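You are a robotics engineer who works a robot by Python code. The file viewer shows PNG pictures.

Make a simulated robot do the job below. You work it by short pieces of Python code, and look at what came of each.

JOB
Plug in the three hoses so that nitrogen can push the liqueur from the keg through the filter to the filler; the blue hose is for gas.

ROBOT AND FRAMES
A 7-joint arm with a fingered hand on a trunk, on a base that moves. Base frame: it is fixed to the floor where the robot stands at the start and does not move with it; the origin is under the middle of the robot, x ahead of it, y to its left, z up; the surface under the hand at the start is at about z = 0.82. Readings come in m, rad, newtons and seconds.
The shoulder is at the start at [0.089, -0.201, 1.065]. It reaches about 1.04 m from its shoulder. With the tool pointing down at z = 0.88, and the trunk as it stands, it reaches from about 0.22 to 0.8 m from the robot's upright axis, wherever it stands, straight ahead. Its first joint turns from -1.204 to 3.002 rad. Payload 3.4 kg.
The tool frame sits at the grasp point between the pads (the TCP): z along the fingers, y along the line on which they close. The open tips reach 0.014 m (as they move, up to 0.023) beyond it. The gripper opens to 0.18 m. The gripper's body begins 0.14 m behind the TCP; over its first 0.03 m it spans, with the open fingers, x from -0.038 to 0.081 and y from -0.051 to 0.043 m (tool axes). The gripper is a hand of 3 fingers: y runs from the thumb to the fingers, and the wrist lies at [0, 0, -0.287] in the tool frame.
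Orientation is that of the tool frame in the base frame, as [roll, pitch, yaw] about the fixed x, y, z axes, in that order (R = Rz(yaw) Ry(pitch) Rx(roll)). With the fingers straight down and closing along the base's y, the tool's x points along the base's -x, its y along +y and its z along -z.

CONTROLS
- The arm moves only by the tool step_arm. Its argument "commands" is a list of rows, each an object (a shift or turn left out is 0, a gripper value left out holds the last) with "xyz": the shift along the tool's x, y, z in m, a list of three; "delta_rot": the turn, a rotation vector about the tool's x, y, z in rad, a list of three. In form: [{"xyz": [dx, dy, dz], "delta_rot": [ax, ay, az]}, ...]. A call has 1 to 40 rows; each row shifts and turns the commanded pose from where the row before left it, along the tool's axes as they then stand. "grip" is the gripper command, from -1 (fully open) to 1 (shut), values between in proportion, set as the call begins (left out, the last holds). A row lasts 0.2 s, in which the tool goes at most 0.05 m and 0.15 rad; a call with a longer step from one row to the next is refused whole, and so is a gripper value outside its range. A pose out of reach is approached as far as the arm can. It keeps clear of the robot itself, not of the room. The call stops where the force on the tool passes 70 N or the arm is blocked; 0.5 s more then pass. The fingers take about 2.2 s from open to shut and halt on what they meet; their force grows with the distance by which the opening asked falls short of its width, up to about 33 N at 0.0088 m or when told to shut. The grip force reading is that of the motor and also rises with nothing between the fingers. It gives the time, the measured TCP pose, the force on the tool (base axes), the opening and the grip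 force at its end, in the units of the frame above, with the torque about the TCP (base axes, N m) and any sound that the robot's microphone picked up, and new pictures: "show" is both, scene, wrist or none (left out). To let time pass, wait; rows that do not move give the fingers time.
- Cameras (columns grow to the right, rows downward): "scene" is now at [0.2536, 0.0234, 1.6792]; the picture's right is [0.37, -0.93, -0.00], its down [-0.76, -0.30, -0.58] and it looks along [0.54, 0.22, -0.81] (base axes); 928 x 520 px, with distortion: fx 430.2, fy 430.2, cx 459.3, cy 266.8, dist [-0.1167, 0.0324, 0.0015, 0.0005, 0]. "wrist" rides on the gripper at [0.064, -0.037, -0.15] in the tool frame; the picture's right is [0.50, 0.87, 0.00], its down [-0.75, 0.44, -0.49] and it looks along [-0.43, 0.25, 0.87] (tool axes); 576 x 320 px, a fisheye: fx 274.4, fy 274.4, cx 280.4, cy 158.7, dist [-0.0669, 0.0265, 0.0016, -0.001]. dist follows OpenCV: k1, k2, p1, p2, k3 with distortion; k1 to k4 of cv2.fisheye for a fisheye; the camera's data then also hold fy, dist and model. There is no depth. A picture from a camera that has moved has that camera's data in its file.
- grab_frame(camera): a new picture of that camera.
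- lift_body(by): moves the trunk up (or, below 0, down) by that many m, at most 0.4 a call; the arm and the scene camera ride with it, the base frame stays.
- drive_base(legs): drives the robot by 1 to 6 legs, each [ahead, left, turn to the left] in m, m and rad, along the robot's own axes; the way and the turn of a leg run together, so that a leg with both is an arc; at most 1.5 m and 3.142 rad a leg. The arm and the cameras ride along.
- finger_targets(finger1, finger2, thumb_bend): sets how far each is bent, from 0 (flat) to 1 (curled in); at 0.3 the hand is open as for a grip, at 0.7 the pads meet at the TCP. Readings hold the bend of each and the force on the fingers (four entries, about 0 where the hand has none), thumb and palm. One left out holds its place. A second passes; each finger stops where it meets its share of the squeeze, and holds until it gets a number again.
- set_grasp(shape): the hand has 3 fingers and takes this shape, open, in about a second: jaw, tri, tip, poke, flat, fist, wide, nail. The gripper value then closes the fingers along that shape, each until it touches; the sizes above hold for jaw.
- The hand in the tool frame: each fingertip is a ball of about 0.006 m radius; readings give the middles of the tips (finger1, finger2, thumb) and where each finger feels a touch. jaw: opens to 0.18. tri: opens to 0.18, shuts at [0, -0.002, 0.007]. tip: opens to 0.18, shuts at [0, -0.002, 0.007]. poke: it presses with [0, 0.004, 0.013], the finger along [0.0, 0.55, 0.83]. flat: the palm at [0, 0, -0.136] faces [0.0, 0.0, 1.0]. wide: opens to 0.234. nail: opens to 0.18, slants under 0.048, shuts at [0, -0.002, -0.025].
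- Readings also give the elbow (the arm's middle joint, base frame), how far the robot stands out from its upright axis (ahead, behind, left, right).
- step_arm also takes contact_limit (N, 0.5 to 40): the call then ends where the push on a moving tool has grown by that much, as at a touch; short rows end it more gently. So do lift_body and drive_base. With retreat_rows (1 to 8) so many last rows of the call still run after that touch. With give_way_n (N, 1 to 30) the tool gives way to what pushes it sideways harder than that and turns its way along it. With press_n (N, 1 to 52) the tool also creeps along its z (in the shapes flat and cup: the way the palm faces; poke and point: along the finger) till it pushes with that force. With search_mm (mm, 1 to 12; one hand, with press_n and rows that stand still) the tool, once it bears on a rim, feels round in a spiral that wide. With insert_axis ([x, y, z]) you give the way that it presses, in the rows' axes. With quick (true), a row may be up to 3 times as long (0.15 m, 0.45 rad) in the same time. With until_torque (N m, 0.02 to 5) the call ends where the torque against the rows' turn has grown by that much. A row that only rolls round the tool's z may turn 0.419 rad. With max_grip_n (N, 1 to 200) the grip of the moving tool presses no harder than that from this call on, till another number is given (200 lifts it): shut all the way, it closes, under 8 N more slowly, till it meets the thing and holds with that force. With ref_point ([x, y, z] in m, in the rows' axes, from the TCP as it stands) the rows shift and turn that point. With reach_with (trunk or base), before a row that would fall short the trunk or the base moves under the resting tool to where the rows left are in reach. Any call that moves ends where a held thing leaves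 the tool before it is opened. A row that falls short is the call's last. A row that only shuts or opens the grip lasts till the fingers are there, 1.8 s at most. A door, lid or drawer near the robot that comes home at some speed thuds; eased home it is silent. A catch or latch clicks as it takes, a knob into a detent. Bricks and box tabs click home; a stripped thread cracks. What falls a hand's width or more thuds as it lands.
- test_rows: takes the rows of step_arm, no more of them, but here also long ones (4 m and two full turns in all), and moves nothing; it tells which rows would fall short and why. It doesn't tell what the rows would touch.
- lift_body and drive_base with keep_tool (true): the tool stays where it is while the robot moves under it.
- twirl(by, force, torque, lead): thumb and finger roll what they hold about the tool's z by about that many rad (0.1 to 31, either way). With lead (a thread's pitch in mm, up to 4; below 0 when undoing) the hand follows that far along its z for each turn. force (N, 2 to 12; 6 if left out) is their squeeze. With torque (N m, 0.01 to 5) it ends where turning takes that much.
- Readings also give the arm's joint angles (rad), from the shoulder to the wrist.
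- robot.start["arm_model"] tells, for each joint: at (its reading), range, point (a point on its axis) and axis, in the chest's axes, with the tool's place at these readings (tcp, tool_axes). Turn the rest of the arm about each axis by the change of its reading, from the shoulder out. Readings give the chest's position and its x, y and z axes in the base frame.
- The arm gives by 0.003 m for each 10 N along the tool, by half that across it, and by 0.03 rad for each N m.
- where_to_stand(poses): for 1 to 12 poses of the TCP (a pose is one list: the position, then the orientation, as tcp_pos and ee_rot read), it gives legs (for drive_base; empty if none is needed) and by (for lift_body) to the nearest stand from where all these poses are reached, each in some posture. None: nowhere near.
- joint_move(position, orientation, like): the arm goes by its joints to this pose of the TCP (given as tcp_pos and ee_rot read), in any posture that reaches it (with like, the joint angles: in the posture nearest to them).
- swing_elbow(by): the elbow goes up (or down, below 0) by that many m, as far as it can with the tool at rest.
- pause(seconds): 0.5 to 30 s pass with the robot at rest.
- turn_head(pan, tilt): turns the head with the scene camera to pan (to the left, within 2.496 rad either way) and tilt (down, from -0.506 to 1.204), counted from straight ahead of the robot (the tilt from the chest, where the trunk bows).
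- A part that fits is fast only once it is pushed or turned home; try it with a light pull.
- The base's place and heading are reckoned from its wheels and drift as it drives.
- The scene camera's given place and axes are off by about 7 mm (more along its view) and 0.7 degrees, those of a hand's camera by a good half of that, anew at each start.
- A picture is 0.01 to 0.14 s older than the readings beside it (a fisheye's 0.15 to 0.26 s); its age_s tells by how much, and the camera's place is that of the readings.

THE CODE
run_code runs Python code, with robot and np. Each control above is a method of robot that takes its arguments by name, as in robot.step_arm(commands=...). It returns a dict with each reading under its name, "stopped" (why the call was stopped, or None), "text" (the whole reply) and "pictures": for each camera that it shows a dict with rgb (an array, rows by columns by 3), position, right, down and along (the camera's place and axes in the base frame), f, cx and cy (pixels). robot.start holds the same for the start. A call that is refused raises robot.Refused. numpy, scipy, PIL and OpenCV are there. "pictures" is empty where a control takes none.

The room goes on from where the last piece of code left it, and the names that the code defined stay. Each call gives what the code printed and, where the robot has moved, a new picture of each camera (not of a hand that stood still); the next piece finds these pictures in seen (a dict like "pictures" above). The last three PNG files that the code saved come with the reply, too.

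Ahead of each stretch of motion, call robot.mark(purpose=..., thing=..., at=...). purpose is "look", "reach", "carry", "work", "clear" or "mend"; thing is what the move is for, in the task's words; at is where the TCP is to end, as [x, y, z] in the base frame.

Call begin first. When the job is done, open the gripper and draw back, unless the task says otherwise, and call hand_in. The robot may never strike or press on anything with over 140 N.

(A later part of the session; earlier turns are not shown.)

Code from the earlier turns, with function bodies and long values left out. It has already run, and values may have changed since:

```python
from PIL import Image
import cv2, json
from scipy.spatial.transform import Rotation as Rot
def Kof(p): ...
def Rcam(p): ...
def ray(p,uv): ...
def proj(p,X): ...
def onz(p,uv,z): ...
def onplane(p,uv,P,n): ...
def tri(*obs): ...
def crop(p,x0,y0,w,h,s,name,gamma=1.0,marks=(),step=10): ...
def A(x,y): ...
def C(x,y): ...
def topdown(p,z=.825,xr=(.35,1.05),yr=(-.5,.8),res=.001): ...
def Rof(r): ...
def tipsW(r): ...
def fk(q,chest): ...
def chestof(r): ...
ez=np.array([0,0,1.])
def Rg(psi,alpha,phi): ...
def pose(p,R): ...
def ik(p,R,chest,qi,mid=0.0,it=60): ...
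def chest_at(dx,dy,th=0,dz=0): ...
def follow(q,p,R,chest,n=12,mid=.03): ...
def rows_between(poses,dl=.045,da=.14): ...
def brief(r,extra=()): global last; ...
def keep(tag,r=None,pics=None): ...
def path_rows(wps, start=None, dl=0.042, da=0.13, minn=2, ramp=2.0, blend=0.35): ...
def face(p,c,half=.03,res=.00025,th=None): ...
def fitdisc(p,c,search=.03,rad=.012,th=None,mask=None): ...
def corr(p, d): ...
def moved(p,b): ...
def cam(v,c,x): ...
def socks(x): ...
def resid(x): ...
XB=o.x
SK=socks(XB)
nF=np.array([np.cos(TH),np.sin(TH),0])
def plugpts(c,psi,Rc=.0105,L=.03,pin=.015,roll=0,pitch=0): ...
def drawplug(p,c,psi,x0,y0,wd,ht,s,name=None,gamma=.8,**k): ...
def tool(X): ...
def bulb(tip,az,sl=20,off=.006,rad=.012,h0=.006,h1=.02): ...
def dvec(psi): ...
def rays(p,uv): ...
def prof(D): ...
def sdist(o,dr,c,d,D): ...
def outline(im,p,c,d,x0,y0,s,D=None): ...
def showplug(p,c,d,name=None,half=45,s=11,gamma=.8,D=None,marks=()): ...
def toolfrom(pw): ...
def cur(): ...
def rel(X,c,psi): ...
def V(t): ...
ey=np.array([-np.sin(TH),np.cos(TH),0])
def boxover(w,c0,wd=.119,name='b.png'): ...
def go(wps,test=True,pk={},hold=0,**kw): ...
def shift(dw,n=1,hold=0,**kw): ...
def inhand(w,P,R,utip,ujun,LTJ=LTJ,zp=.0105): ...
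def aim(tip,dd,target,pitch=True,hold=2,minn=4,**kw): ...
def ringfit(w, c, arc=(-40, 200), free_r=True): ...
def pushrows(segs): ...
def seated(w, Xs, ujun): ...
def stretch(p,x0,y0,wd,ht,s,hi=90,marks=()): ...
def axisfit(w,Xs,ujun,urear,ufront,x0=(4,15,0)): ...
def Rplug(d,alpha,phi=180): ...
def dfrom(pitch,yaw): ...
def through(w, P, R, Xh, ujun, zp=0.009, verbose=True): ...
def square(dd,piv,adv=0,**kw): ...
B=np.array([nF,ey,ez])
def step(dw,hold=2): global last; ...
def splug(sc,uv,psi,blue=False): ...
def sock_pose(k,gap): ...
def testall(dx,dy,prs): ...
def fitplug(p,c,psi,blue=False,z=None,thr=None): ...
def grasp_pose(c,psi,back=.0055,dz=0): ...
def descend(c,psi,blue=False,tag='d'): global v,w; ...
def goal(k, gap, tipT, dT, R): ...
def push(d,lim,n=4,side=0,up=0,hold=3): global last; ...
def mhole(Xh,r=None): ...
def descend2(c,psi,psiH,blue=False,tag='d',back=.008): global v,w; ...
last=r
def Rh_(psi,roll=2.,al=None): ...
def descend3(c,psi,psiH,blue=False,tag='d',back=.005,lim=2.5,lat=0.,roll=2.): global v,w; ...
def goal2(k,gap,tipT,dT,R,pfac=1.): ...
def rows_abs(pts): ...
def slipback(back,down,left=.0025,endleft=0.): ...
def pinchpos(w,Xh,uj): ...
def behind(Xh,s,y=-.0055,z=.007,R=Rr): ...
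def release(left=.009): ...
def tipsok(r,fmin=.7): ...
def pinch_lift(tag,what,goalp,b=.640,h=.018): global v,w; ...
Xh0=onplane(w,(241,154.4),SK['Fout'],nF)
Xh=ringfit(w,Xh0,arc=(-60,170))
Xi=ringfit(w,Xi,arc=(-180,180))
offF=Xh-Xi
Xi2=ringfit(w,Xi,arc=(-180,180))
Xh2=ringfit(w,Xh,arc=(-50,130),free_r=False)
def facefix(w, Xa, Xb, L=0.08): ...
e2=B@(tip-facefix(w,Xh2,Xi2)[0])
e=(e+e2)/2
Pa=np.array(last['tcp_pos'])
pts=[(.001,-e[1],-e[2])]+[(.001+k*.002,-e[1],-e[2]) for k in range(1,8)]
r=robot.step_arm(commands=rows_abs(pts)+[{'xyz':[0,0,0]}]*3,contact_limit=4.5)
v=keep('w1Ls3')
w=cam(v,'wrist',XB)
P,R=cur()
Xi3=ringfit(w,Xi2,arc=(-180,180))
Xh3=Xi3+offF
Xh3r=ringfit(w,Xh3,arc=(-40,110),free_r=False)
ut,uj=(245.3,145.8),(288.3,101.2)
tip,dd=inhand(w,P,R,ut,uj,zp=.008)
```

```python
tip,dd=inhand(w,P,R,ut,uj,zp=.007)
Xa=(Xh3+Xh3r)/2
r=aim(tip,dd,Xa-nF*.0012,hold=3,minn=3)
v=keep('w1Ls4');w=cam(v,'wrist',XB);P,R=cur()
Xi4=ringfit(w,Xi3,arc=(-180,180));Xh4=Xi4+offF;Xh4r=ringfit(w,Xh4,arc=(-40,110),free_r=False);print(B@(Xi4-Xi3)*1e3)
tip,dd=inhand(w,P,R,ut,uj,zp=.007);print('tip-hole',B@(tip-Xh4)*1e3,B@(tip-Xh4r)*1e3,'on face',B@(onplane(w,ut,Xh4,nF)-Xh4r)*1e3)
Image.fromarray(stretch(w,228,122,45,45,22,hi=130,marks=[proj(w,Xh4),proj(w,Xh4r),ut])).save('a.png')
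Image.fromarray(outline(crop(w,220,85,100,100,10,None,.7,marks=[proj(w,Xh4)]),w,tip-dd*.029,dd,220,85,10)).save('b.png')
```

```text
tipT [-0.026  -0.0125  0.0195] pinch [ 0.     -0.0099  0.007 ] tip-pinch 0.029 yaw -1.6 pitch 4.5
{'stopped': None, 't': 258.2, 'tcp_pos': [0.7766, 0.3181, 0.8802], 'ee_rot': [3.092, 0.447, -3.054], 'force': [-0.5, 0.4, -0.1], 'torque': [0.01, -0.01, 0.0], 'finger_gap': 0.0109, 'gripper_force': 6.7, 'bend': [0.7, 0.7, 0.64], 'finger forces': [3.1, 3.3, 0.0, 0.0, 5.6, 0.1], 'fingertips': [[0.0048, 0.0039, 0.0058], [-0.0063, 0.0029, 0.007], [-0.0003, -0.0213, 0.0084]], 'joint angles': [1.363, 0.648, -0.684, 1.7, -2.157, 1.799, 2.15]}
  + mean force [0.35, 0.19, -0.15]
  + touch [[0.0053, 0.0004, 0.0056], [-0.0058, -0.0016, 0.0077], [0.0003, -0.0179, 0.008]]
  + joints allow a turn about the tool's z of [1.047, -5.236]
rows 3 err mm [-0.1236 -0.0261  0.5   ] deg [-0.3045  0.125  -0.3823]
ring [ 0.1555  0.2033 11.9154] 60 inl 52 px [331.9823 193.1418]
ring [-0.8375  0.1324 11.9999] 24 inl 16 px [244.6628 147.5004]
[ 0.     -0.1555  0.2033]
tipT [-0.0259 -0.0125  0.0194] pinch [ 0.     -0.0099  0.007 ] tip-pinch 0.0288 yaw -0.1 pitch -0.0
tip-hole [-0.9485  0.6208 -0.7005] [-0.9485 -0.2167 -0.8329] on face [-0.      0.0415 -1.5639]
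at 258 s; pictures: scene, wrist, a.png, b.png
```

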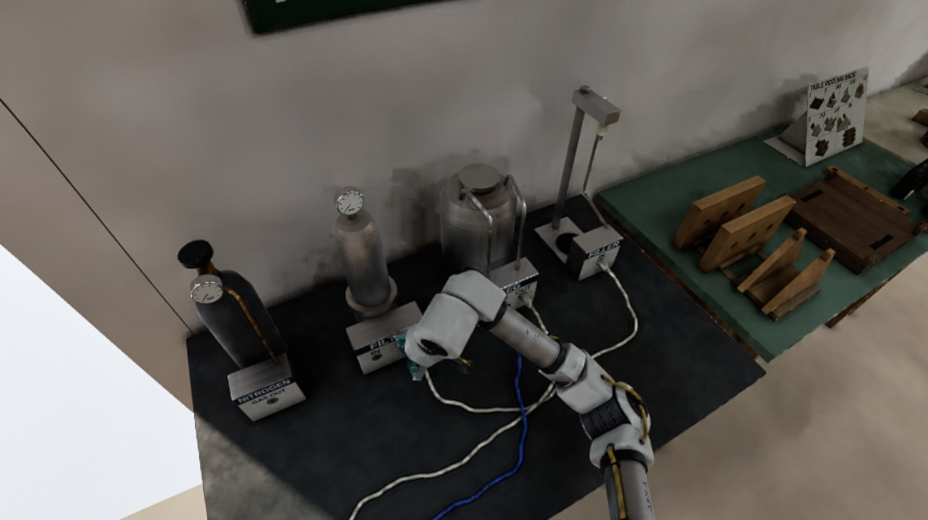

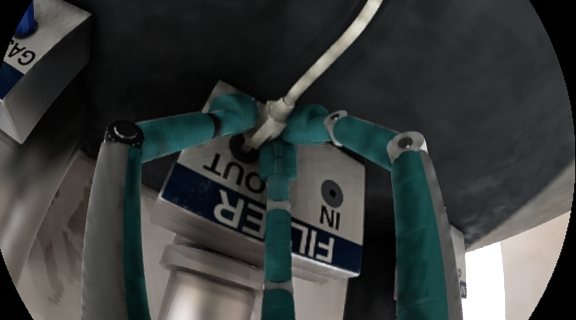

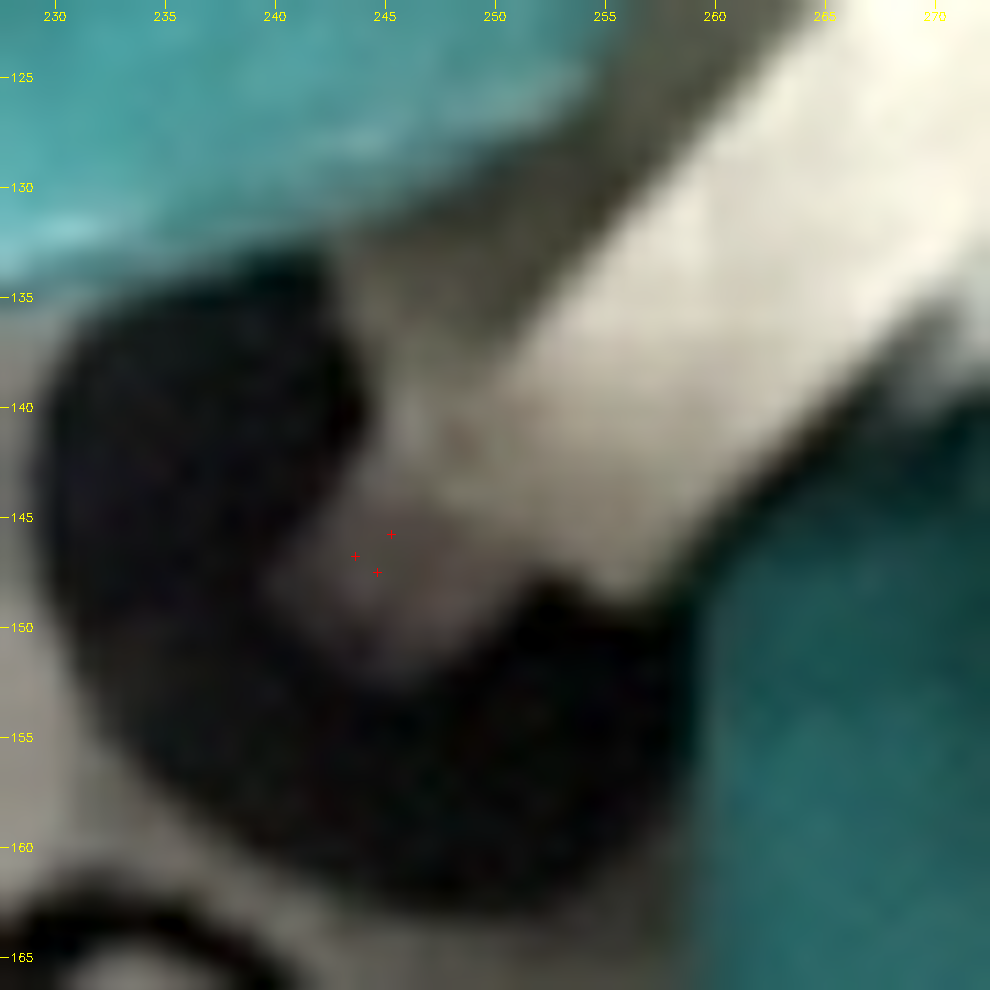

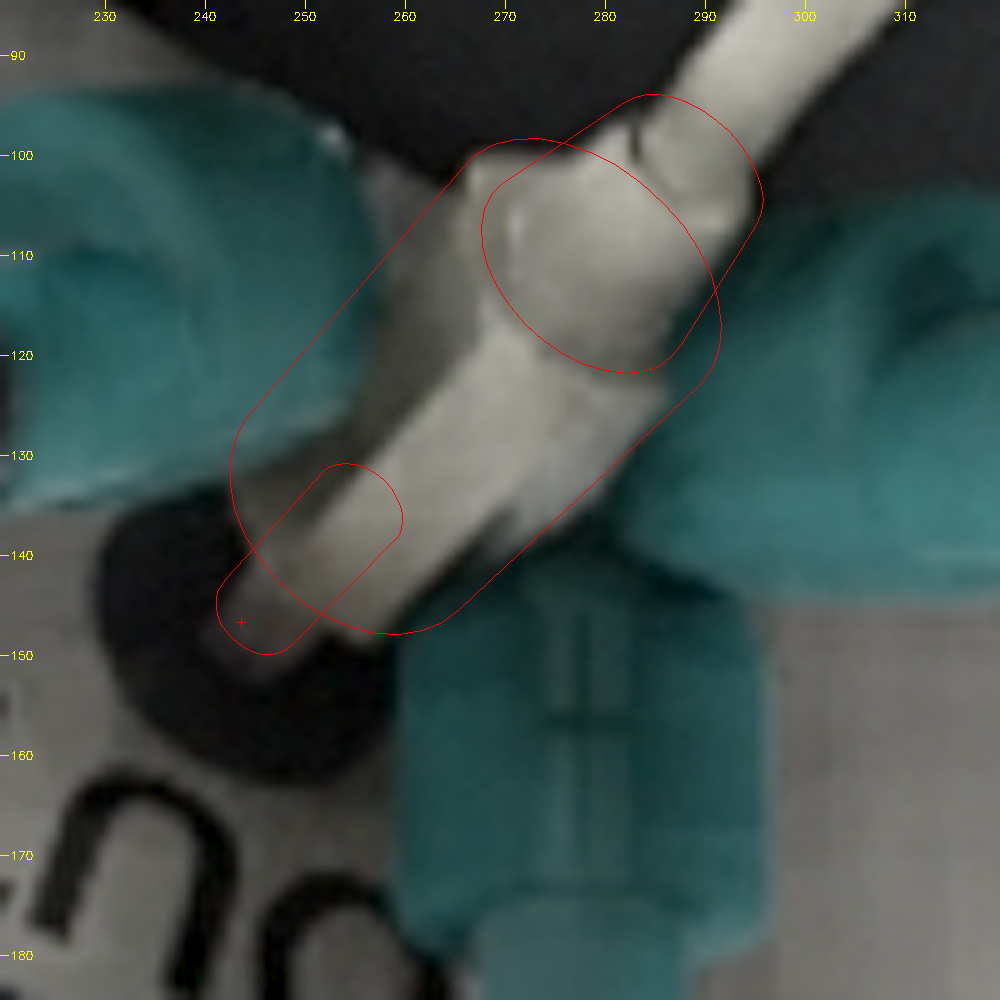

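```python
ut=(244.6,147.8)
Xa=(Xh4+Xh4r)/2
tip,dd=inhand(w,P,R,ut,uj,zp=.007);e=B@(tip-Xa);print(e*1e3)
Pa=np.array(last['tcp_pos'])
pts=[(.0005,-e[1]*.7,-e[2]*.7)]+[(.0005+k*.0015,-e[1]*.7,-e[2]*.7+max(0,k-2)*.0002) for k in range(1,7)]
r=robot.step_arm(commands=rows_abs(pts)+[{'xyz':[0,0,0]}]*3,contact_limit=3);brief(r)
print('pos',B@(np.array(r['tcp_pos'])-Pa)*1e3,'F',B@np.array(r.get('mean force',r['force'])))
v=keep('w1Ls5');w=cam(v,'wrist',XB);P,R=cur()
Xi5=ringfit(w,Xi4,arc=(-180,180));Xh5=Xi5+offF;print(B@(Xi5-Xi4)*1e3,'hole-TCP',B@(Xh5-P)*1e3);mhole(Xh5)
Image.fromarray(crop(w,220,85,100,100,10,None,.6,marks=[proj(w,Xh5)])).save('a.png')
```

```text
tipT [-0.0271 -0.0123  0.0187] pinch [ 0.     -0.0097  0.007 ] tip-pinch 0.0296 yaw -0.3 pitch 2.3
[-0.193   0.3924  0.4666]
{'stopped': "stopped in row 5: the force on the tool changed by as much as was asked; the commanded pose now lies on the row's line, as far along as the tool got", 't': 259.6, 'tcp_pos': [0.78, 0.3177, 0.8793], 'ee_rot': [3.091, 0.451, -3.054], 'force': [-1.8, 0.2, 0.5], 'torque': [-0.02, 0.0, 0.03], 'finger_gap': 0.011, 'gripper_force': 6.2, 'bend': [0.7, 0.7, 0.64], 'finger forces': [3.1, 3.4, 0.0, 0.0, 5.6, 0.1], 'fingertips': [[0.0048, 0.0039, 0.0058], [-0.0063, 0.0029, 0.007], [-0.0003, -0.0213, 0.0084]], 'joint angles': [1.363, 0.646, -0.684, 1.693, -2.159, 1.796, 2.149]}
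  + touch [[0.0047, -0.0006, 0.0059], [-0.0048, -0.0004, 0.007], [-0.0001, -0.0184, 0.0077]]
  + joints allow a turn about the tool's z of [1.047, -5.236]
  + stopped in row 5 the force on the tool changed by as much as was asked; the commanded pose now lies on the row's line, as far along as the tool got
pos [ 3.3885 -0.488  -0.9   ] F [-1.7942  0.2466  0.5   ]
ring [-0.4011 -0.0559 11.9122] 60 inl 47 px [333.8344 193.1463]
[-0.      0.4011 -0.0559] hole-TCP [ 31.5153 -10.0214  -5.2227]
M about hole [-0.017  0.004  0.04 ]
at 260 s; pictures: scene, wrist, a.png
```

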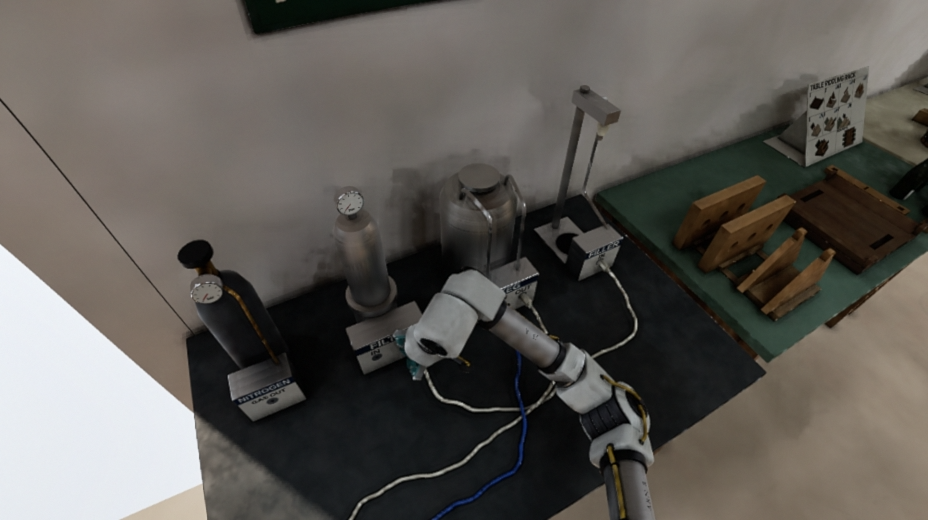

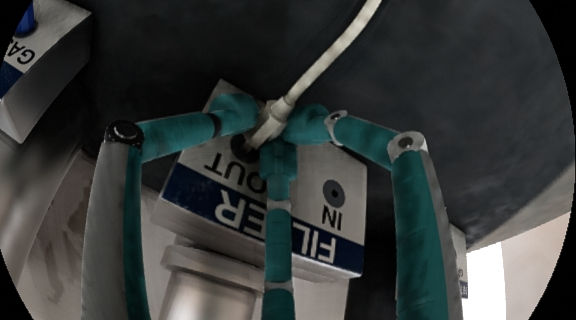

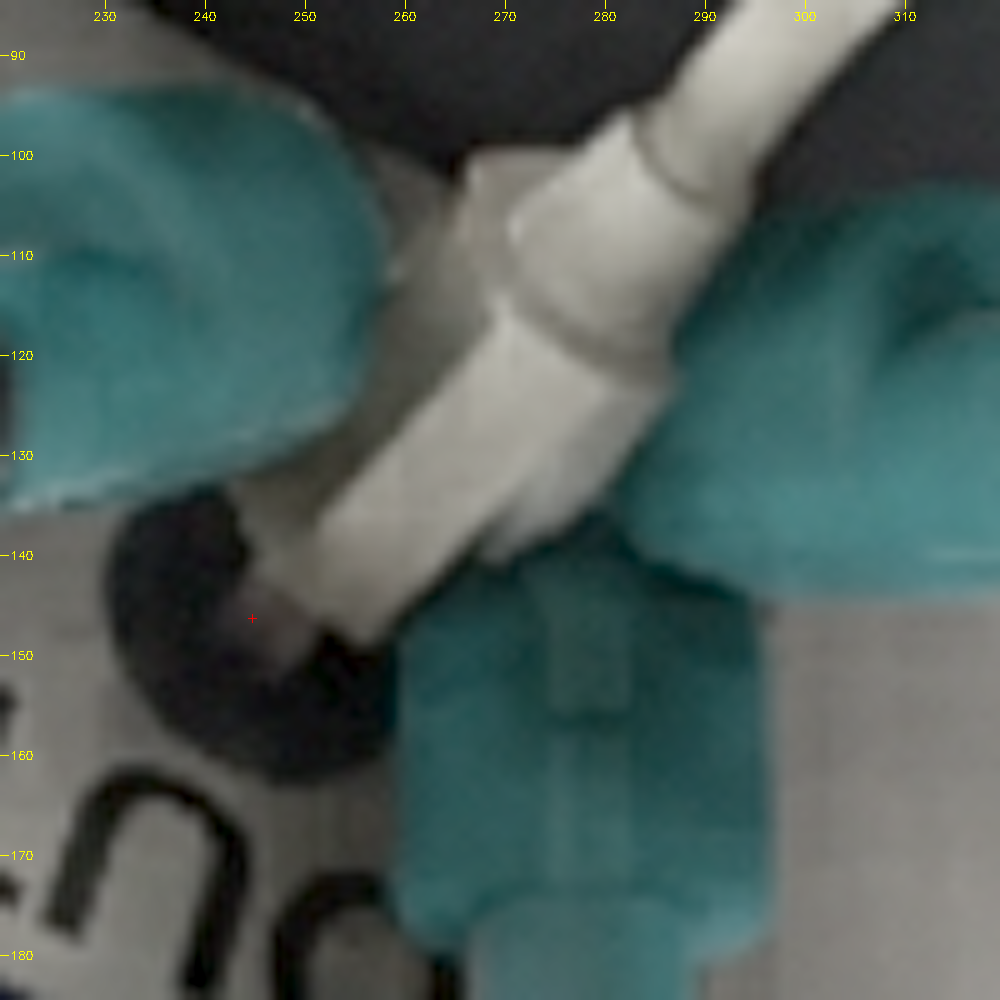

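```python
ims=[]
for t,Xi_ in [('w1Ls',Xi),('w1Ls2',Xi2),('w1Ls3',Xi3),('w1Ls4',Xi4),('w1Ls5',Xi5)]:
    ww=cam(V(t),'wrist',XB);Xq=ringfit(ww,Xi_+offF,arc=(-50,115),free_r=False)
    im=stretch(ww,226,128,36,40,13,hi=110)
    for X_,col in((Xi_+offF,(255,255,0)),(Xq,(255,0,0))):
        for rad in(.0034,.012):
            a=np.linspace(0,2*np.pi,50);u=proj(ww,X_+rad*(np.outer(np.cos(a),ey)+np.outer(np.sin(a),ez)))
            cv2.polylines(im,[((u-[226,128]+.5)*13).astype(np.int32)],True,col,1)
    ims.append(im)
ww=cam(V('bRs3'),'wrist',XB);ims.append(stretch(ww,229,126,36,40,13,hi=110))
Image.fromarray(np.vstack([np.hstack(ims[:3]),np.hstack(ims[3:])])).save('a.png')
tip,dd=inhand(w,P,R,(244.8,148.2),(289,98.8),zp=.007);print(B@(tip-Xh5)*1e3)
```

```text
ring [ 0.0982  0.0506 12.    ] 27 inl 28 px [240.7495 154.5822]
ring [-0.6675  0.0351 11.9999] 27 inl 25 px [242.6572 148.1478]
ring [-0.3693  0.0394 11.9999] 26 inl 15 px [248.6    145.0872]
ring [-0.9194  0.2202 11.9999] 26 inl 18 px [244.7321 147.652 ]
ring [-1.0002  0.2011 11.9999] 26 inl 18 px [245.9322 147.2765]
tipT [-0.0266 -0.0122  0.0173] pinch [-0.     -0.0099  0.007 ] tip-pinch 0.0286 yaw -0.1 pitch 4.4
[0.8664 0.6847 0.6926]
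at 260 s; pictures: a.png
```

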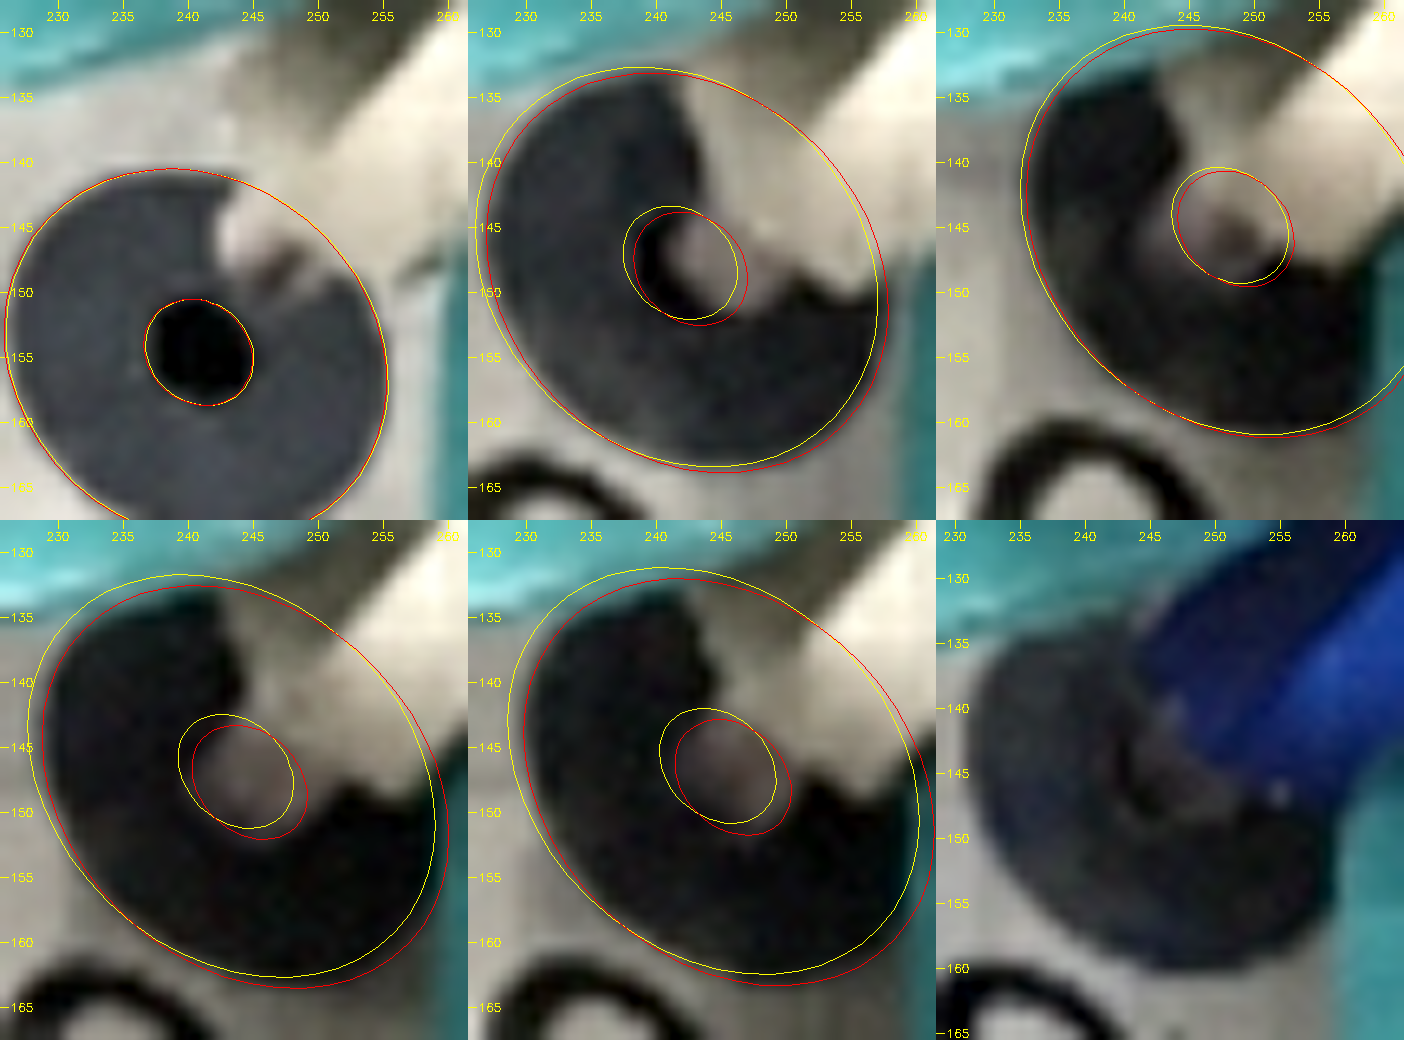

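```python
Xq=ringfit(w,Xh5,arc=(-50,115),free_r=False);P,R=cur()
Q=Rot.from_rotvec(ey*np.radians(3.0)).as_matrix();P1=Xq+Q@(P-Xq)+ez*.0007+nF*.0008;R1=Q@R
Pa=np.array(last['tcp_pos'])
r=go([(P1,R1),(P1+nF*.005,R1)],pk=dict(dl=.0015,da=.025,ramp=0,blend=.2),hold=3,contact_limit=3.5)
print('F',B@np.array(r.get('mean force',r['force'])))
v=keep('w1Ls6');w=cam(v,'wrist',XB);P,R=cur()
Xi6=ringfit(w,Xi5,arc=(-180,180));Xh6=ringfit(w,Xi6+offF+ey*.001,arc=(-45,110),free_r=False);print(B@(Xi6-Xi5)*1e3,'hole-TCP',B@(Xh6-P)*1e3);mhole(Xh6)
Image.fromarray(crop(w,220,85,100,100,10,None,.6,marks=[proj(w,Xh6)])).save('a.png')
```

```text
ring [-1.0002  0.2011 11.9999] 26 inl 18 px [245.9322 147.2765]
{'stopped': "stopped in row 5: the force on the tool changed by as much as was asked; the commanded pose now lies on the row's line, as far along as the tool got", 't': 261.1, 'tcp_pos': [0.7791, 0.3175, 0.882], 'ee_rot': [3.092, 0.401, -3.055], 'force': [-0.8, -0.1, 0.7], 'torque': [-0.01, -0.03, -0.01], 'finger_gap': 0.0108, 'gripper_force': 4.8, 'bend': [0.7, 0.7, 0.64], 'finger forces': [2.9, 3.3, 0.0, 0.1, 5.1, 0.0], 'fingertips': [[0.0048, 0.0039, 0.0058], [-0.0063, 0.0029, 0.007], [-0.0003, -0.0213, 0.0084]], 'joint angles': [1.428, 0.648, -0.752, 1.63, -2.1, 1.796, 2.154]}
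  + touch [[0.0051, 0.0001, 0.0061], [-0.0053, -0.0015, 0.008], [-0.0001, -0.0181, 0.0084]]
  + joints allow a turn about the tool's z of [1.047, -5.236]
  + stopped in row 5 the force on the tool changed by as much as was asked; the commanded pose now lies on the row's line, as far along as the tool got
rows 6 err mm [-7.6327 -0.2523  2.2477] deg [-0.1922 -0.2331 -0.1519]
F [-0.8023 -0.0792  0.7   ]
ring [ 0.3187  0.9182 11.9508] 60 inl 47 px [334.6025 191.5093]
ring [ 0.3525  0.0479 12.0001] 23 inl 17 px [246.5843 144.9456]
[ 0.     -0.3187  0.9182] hole-TCP [30.5399 -9.3294 -8.0723]
M about hole [-0.003 -0.014  0.   ]
at 261 s; pictures: scene, wrist, a.png
```

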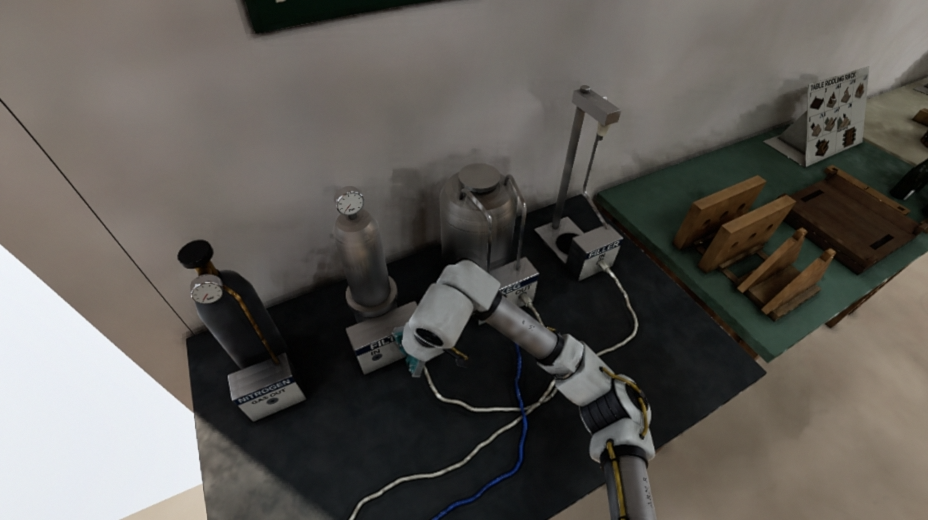

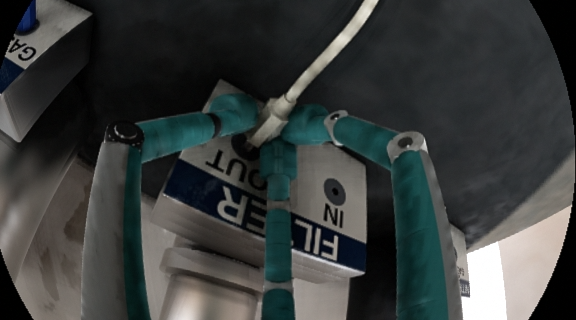

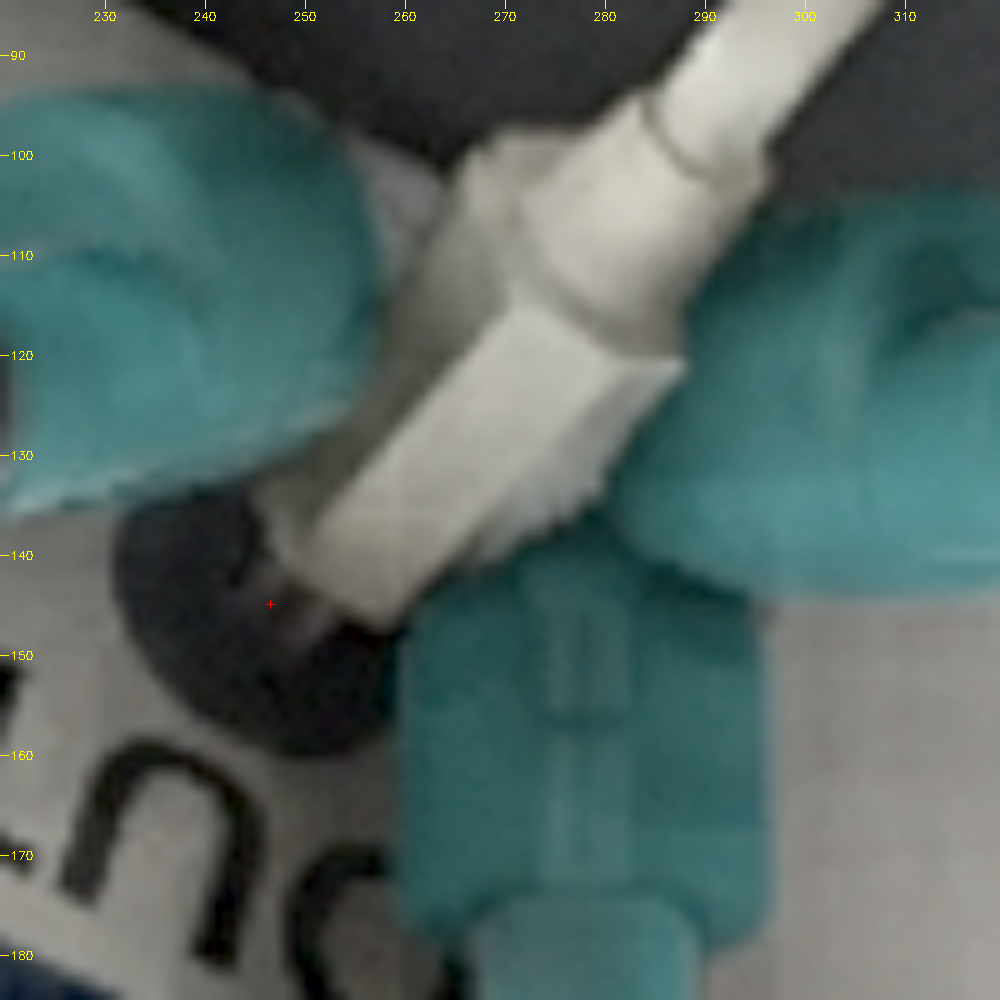

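```python
Pa=np.array(last['tcp_pos'])
r=robot.step_arm(commands=rows_abs([(-.0015,0,0),(-.002,-.0004,-.0016)])+[{'xyz':[0,0,0]}]*3);brief(r)
print('pos',B@(np.array(r['tcp_pos'])-Pa)*1e3)
v=keep('w1Ls7');w=cam(v,'wrist',XB);P,R=cur()
Xi7=ringfit(w,Xi6,arc=(-180,180));Xh7=ringfit(w,Xi7+offF+ey*.001,arc=(-50,130),free_r=False);print('hole-TCP',B@(Xh7-P)*1e3)
def holeview(w,Xq,x0=226,y0=128,n=36,s=26,hi=110,marks=()):
    im=stretch(w,x0,y0,n,n,s,hi=hi,marks=marks)
    for rad in(.0034,.012):
        a=np.linspace(0,2*np.pi,50);u=proj(w,Xq+rad*(np.outer(np.cos(a),ey)+np.outer(np.sin(a),ez)))
        cv2.polylines(im,[((u-[x0,y0]+.5)*s).astype(np.int32)],True,(255,0,0),1)
    return im
Image.fromarray(holeview(w,Xh7,228,130)).save('a.png')
Image.fromarray(crop(w,220,80,100,100,10,None,.6)).save('b.png')
```

```text
{'stopped': None, 't': 262.5, 'tcp_pos': [0.7776, 0.3165, 0.8813], 'ee_rot': [3.092, 0.401, -3.055], 'force': [0.6, 0.8, 0.0], 'torque': [0.01, -0.02, -0.03], 'finger_gap': 0.0109, 'gripper_force': 6.3, 'bend': [0.7, 0.7, 0.64], 'finger forces': [3.1, 3.2, 0.1, 0.0, 5.5, 0.0], 'fingertips': [[0.0048, 0.0039, 0.0058], [-0.0063, 0.0029, 0.007], [-0.0003, -0.0213, 0.0084]], 'joint angles': [1.422, 0.653, -0.75, 1.642, -2.098, 1.796, 2.157]}
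  + mean force [-0.21, -0.08, -0.36]
  + touch [[0.0042, -0.0005, 0.0062], [-0.0051, -0.0006, 0.0075], [0.0004, -0.0181, 0.0078]]
  + joints allow a turn about the tool's z of [1.047, -5.236]
pos [-1.5254 -0.9608 -0.7   ]
ring [-0.1611 -0.7699 11.9575] 60 inl 44 px [333.0545 194.2516]
ring [ 0.6591  0.2924 12.0001] 28 inl 27 px [245.2769 148.7493]
hole-TCP [33.5536 -8.5136 -7.0396]
at 263 s; pictures: scene, wrist, a.png, b.png
```

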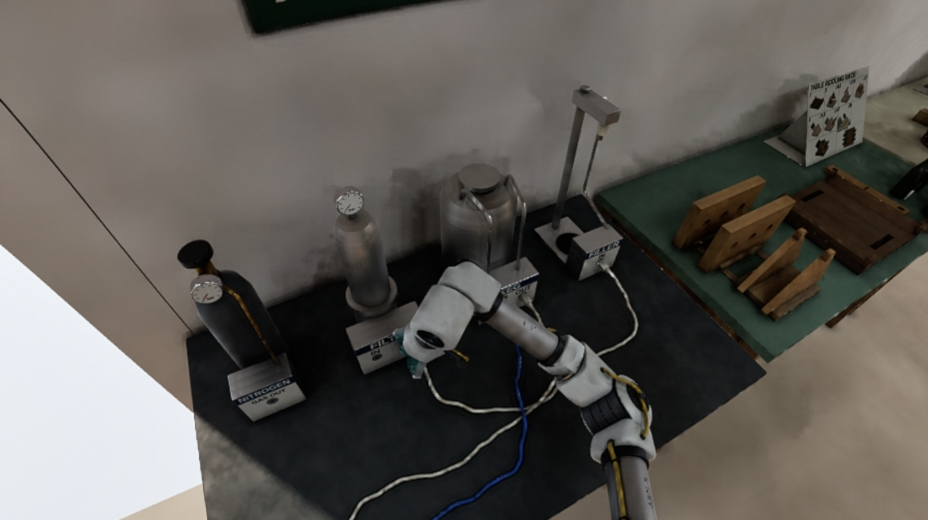

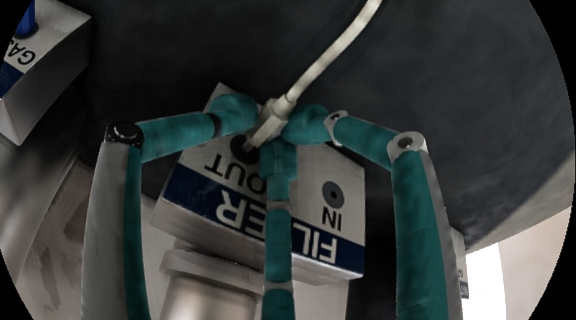

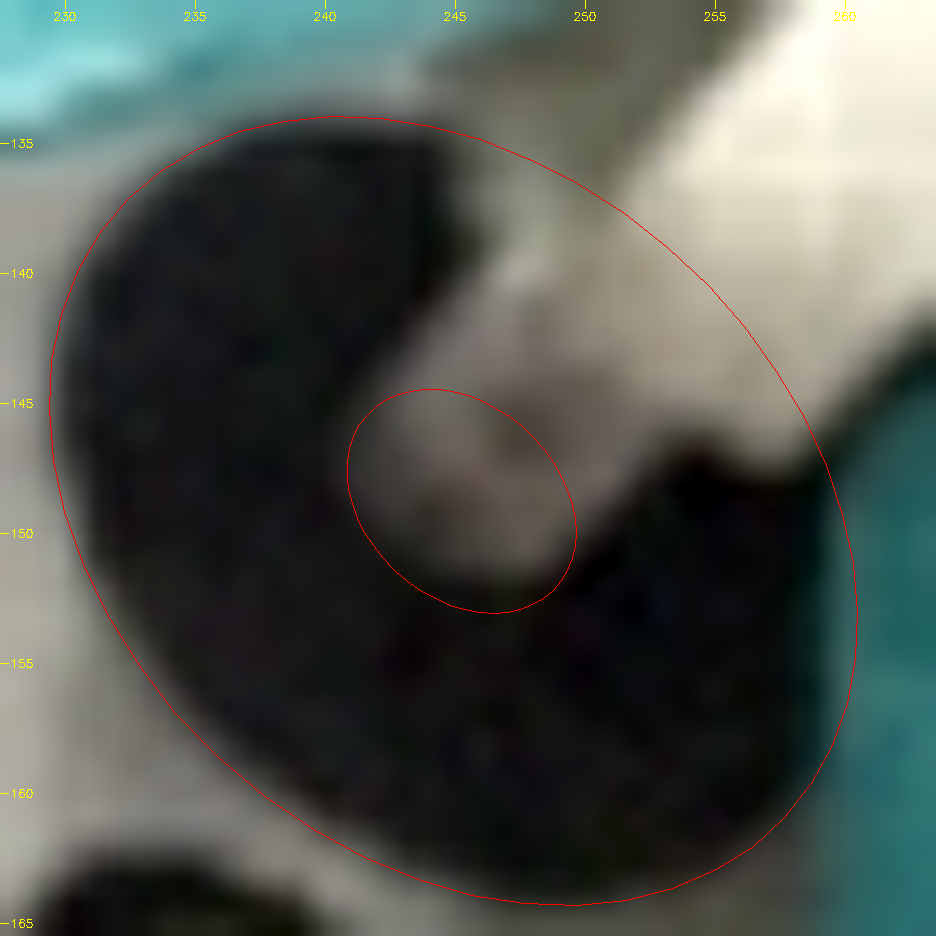

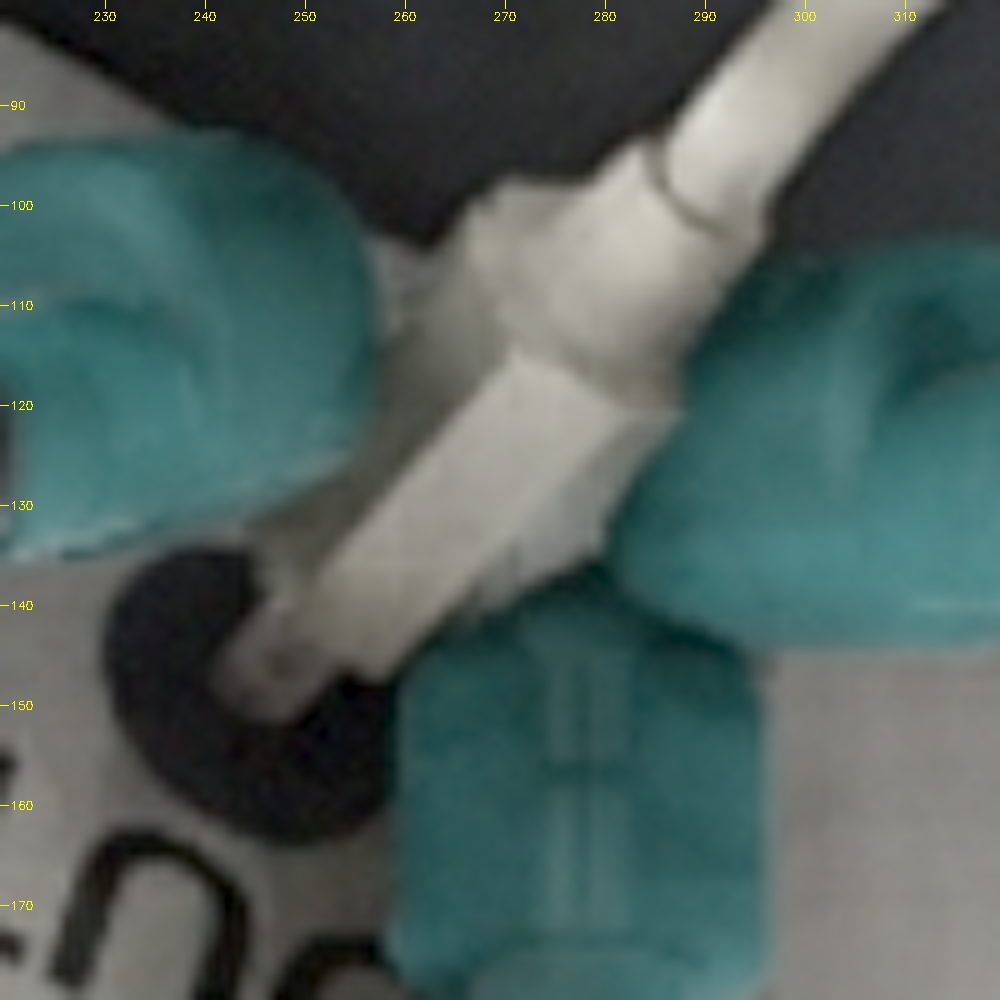

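```python
ut,uj=(245.3,147.4),(290.3,96.6)
for g in (.001,.002,.003): print(g,B@(onplane(w,ut,Xh7-nF*g,nF)-Xh7)*1e3)
tip,dd=inhand(w,P,R,ut,uj,zp=.007);print(B@(tip-Xh7)*1e3)
e=B@(onplane(w,ut,Xh7-nF*.0018,nF)-Xh7)
Pa=np.array(last['tcp_pos'])
pts=[(.0003,-e[1],-e[2])]+[(.0003+k*.0015,-e[1],-e[2]+max(0,k-3)*.0003) for k in range(1,7)]
r=robot.step_arm(commands=rows_abs(pts)+[{'xyz':[0,0,0]}]*3,contact_limit=3);brief(r)
print('pos',B@(np.array(r['tcp_pos'])-Pa)*1e3,'F',B@np.array(r.get('mean force',r['force'])))
v=keep('w1Ls8');w=cam(v,'wrist',XB);P,R=cur()
Xi8=ringfit(w,Xi7,arc=(-180,180));Xh8=ringfit(w,Xi8+offF+ey*.0005,arc=(-45,110),free_r=False);print('hole-TCP',B@(Xh8-P)*1e3);mhole(Xh8)
Image.fromarray(holeview(w,Xh8,230,126)).save('a.png')
Image.fromarray(crop(w,220,80,100,100,10,None,.6)).save('b.png')
```

```text
0.001 [-1.     -0.5618 -0.2401]
0.002 [-2.     -0.8442  0.6031]
0.003 [-3.     -1.1266  1.4463]
tipT [-0.0254 -0.0124  0.0163] pinch [-0.     -0.0101  0.007 ] tip-pinch 0.0272 yaw -0.2 pitch 2.6
[-2.8698 -1.0899  1.3365]
{'stopped': "stopped in row 5: the force on the tool changed by as much as was asked; the commanded pose now lies on the row's line, as far along as the tool got", 't': 267.1, 'tcp_pos': [0.7811, 0.3197, 0.8808], 'ee_rot': [3.092, 0.4, -3.054], 'force': [-2.4, -0.6, -0.1], 'torque': [-0.02, 0.02, 0.0], 'finger_gap': 0.0112, 'gripper_force': 6.9, 'bend': [0.7, 0.7, 0.64], 'finger forces': [3.1, 3.7, 0.0, 0.0, 5.6, 0.0], 'fingertips': [[0.0048, 0.0039, 0.0058], [-0.0062, 0.0027, 0.0071], [-0.0003, -0.0213, 0.0084]], 'joint angles': [1.426, 0.648, -0.752, 1.63, -2.101, 1.794, 2.154]}
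  + touch [[0.005, 0.0, 0.0061], [-0.0052, -0.0009, 0.008], [0.0005, -0.0182, 0.0078]]
  + joints allow a turn about the tool's z of [1.047, -5.236]
  + stopped in row 5 the force on the tool changed by as much as was asked; the commanded pose now lies on the row's line, as far along as the tool got
pos [ 3.5818  3.1082 -0.5   ] F [-2.4147 -0.5376 -0.1   ]
ring [-0.7745  0.2293 12.0981] 60 inl 44 px [334.2475 192.7883]
ring [ 0.9049  0.1136 12.    ] 25 inl 18 px [245.4852 146.2132]
hole-TCP [32.1304 -9.3412 -7.9384]
M about hole [-0.016 -0.002  0.045]
at 267 s; pictures: scene, wrist, a.png, b.png
```

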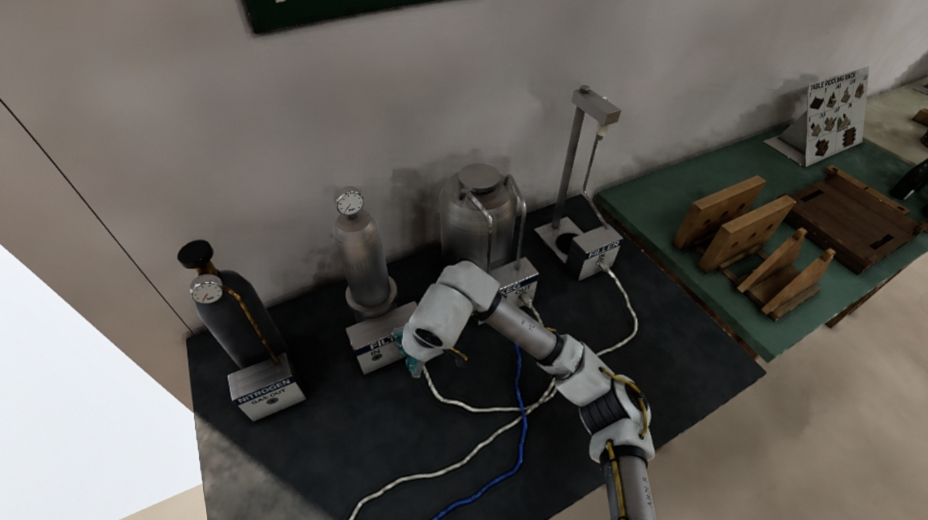

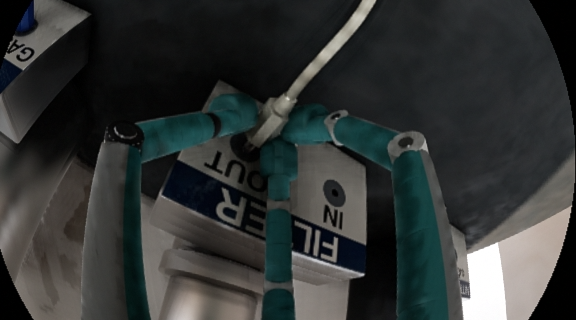

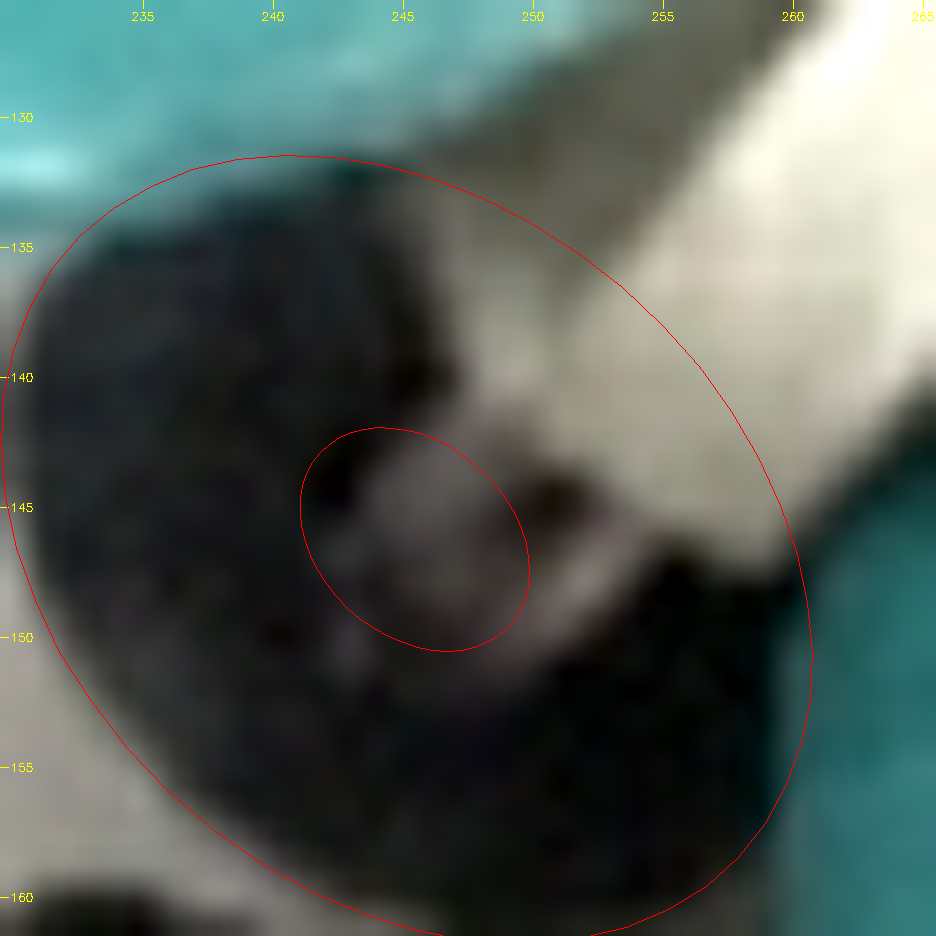

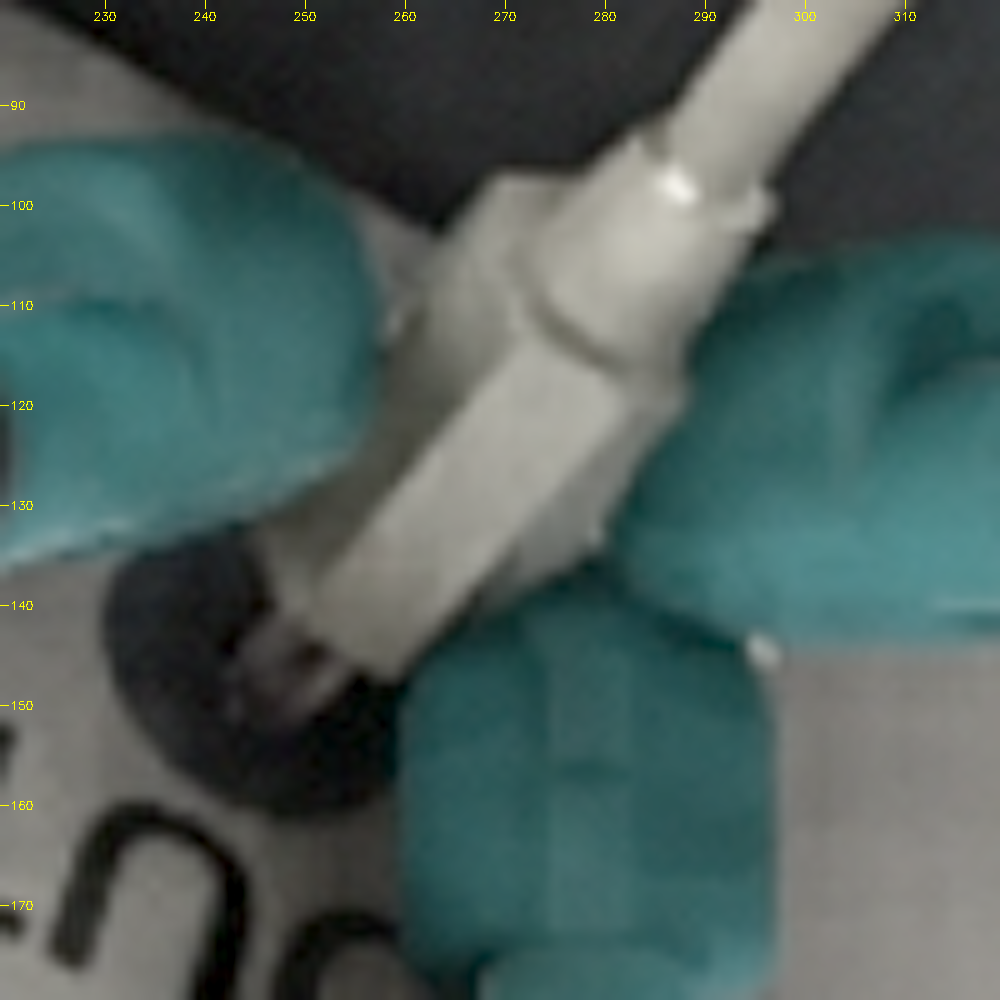

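```python
ut=(246.2,147.7)
e=B@(onplane(w,ut,Xh8,nF)-Xh8);print(e*1e3)
Pa=np.array(last['tcp_pos'])
r=robot.step_arm(commands=rows_abs([(-.0017,0,0),(-.0017,-e[1],-e[2]-.0003)])+[{'xyz':[0,0,0]}]*3);brief(r)
print('pos',B@(np.array(r['tcp_pos'])-Pa)*1e3)
v=keep('w1Ls9');w=cam(v,'wrist',XB);P,R=cur()
Xi9=ringfit(w,Xi8,arc=(-180,180));Xh9=ringfit(w,Xi9+offF+ey*.0003,arc=(-50,125),free_r=False);print('hole-TCP',B@(Xh9-P)*1e3)
Image.fromarray(holeview(w,Xh9,229,129)).save('a.png')
```

```text
[-0.      0.8113  0.8788]
{'stopped': None, 't': 268.2, 'tcp_pos': [0.7802, 0.3174, 0.8792], 'ee_rot': [3.091, 0.401, -3.053], 'force': [0.3, 0.5, -0.4], 'torque': [0.0, -0.01, 0.01], 'finger_gap': 0.0112, 'gripper_force': 5.5, 'bend': [0.7, 0.7, 0.64], 'finger forces': [3.2, 3.3, 0.0, 0.0, 5.6, 0.0], 'fingertips': [[0.0048, 0.0039, 0.0058], [-0.0071, 0.0036, 0.0067], [-0.0003, -0.0213, 0.0084]], 'joint angles': [1.422, 0.651, -0.752, 1.634, -2.101, 1.792, 2.154]}
  + mean force [0.12, -0.17, -0.55]
  + touch [[0.0054, 0.0003, 0.0064], [-0.0065, -0.0016, 0.0081], [0.0002, -0.0181, 0.0077]]
  + joints allow a turn about the tool's z of [1.047, -5.236]
pos [-0.9593 -2.2759 -1.6   ]
ring [-0.1452  0.7505 11.9338] 60 inl 41 px [334.9461 194.9003]
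ring [-0.4336  0.1608 11.9999] 27 inl 27 px [246.6108 148.8579]
hole-TCP [30.7664 -8.3399 -5.1508]
at 268 s; pictures: scene, wrist, a.png
```

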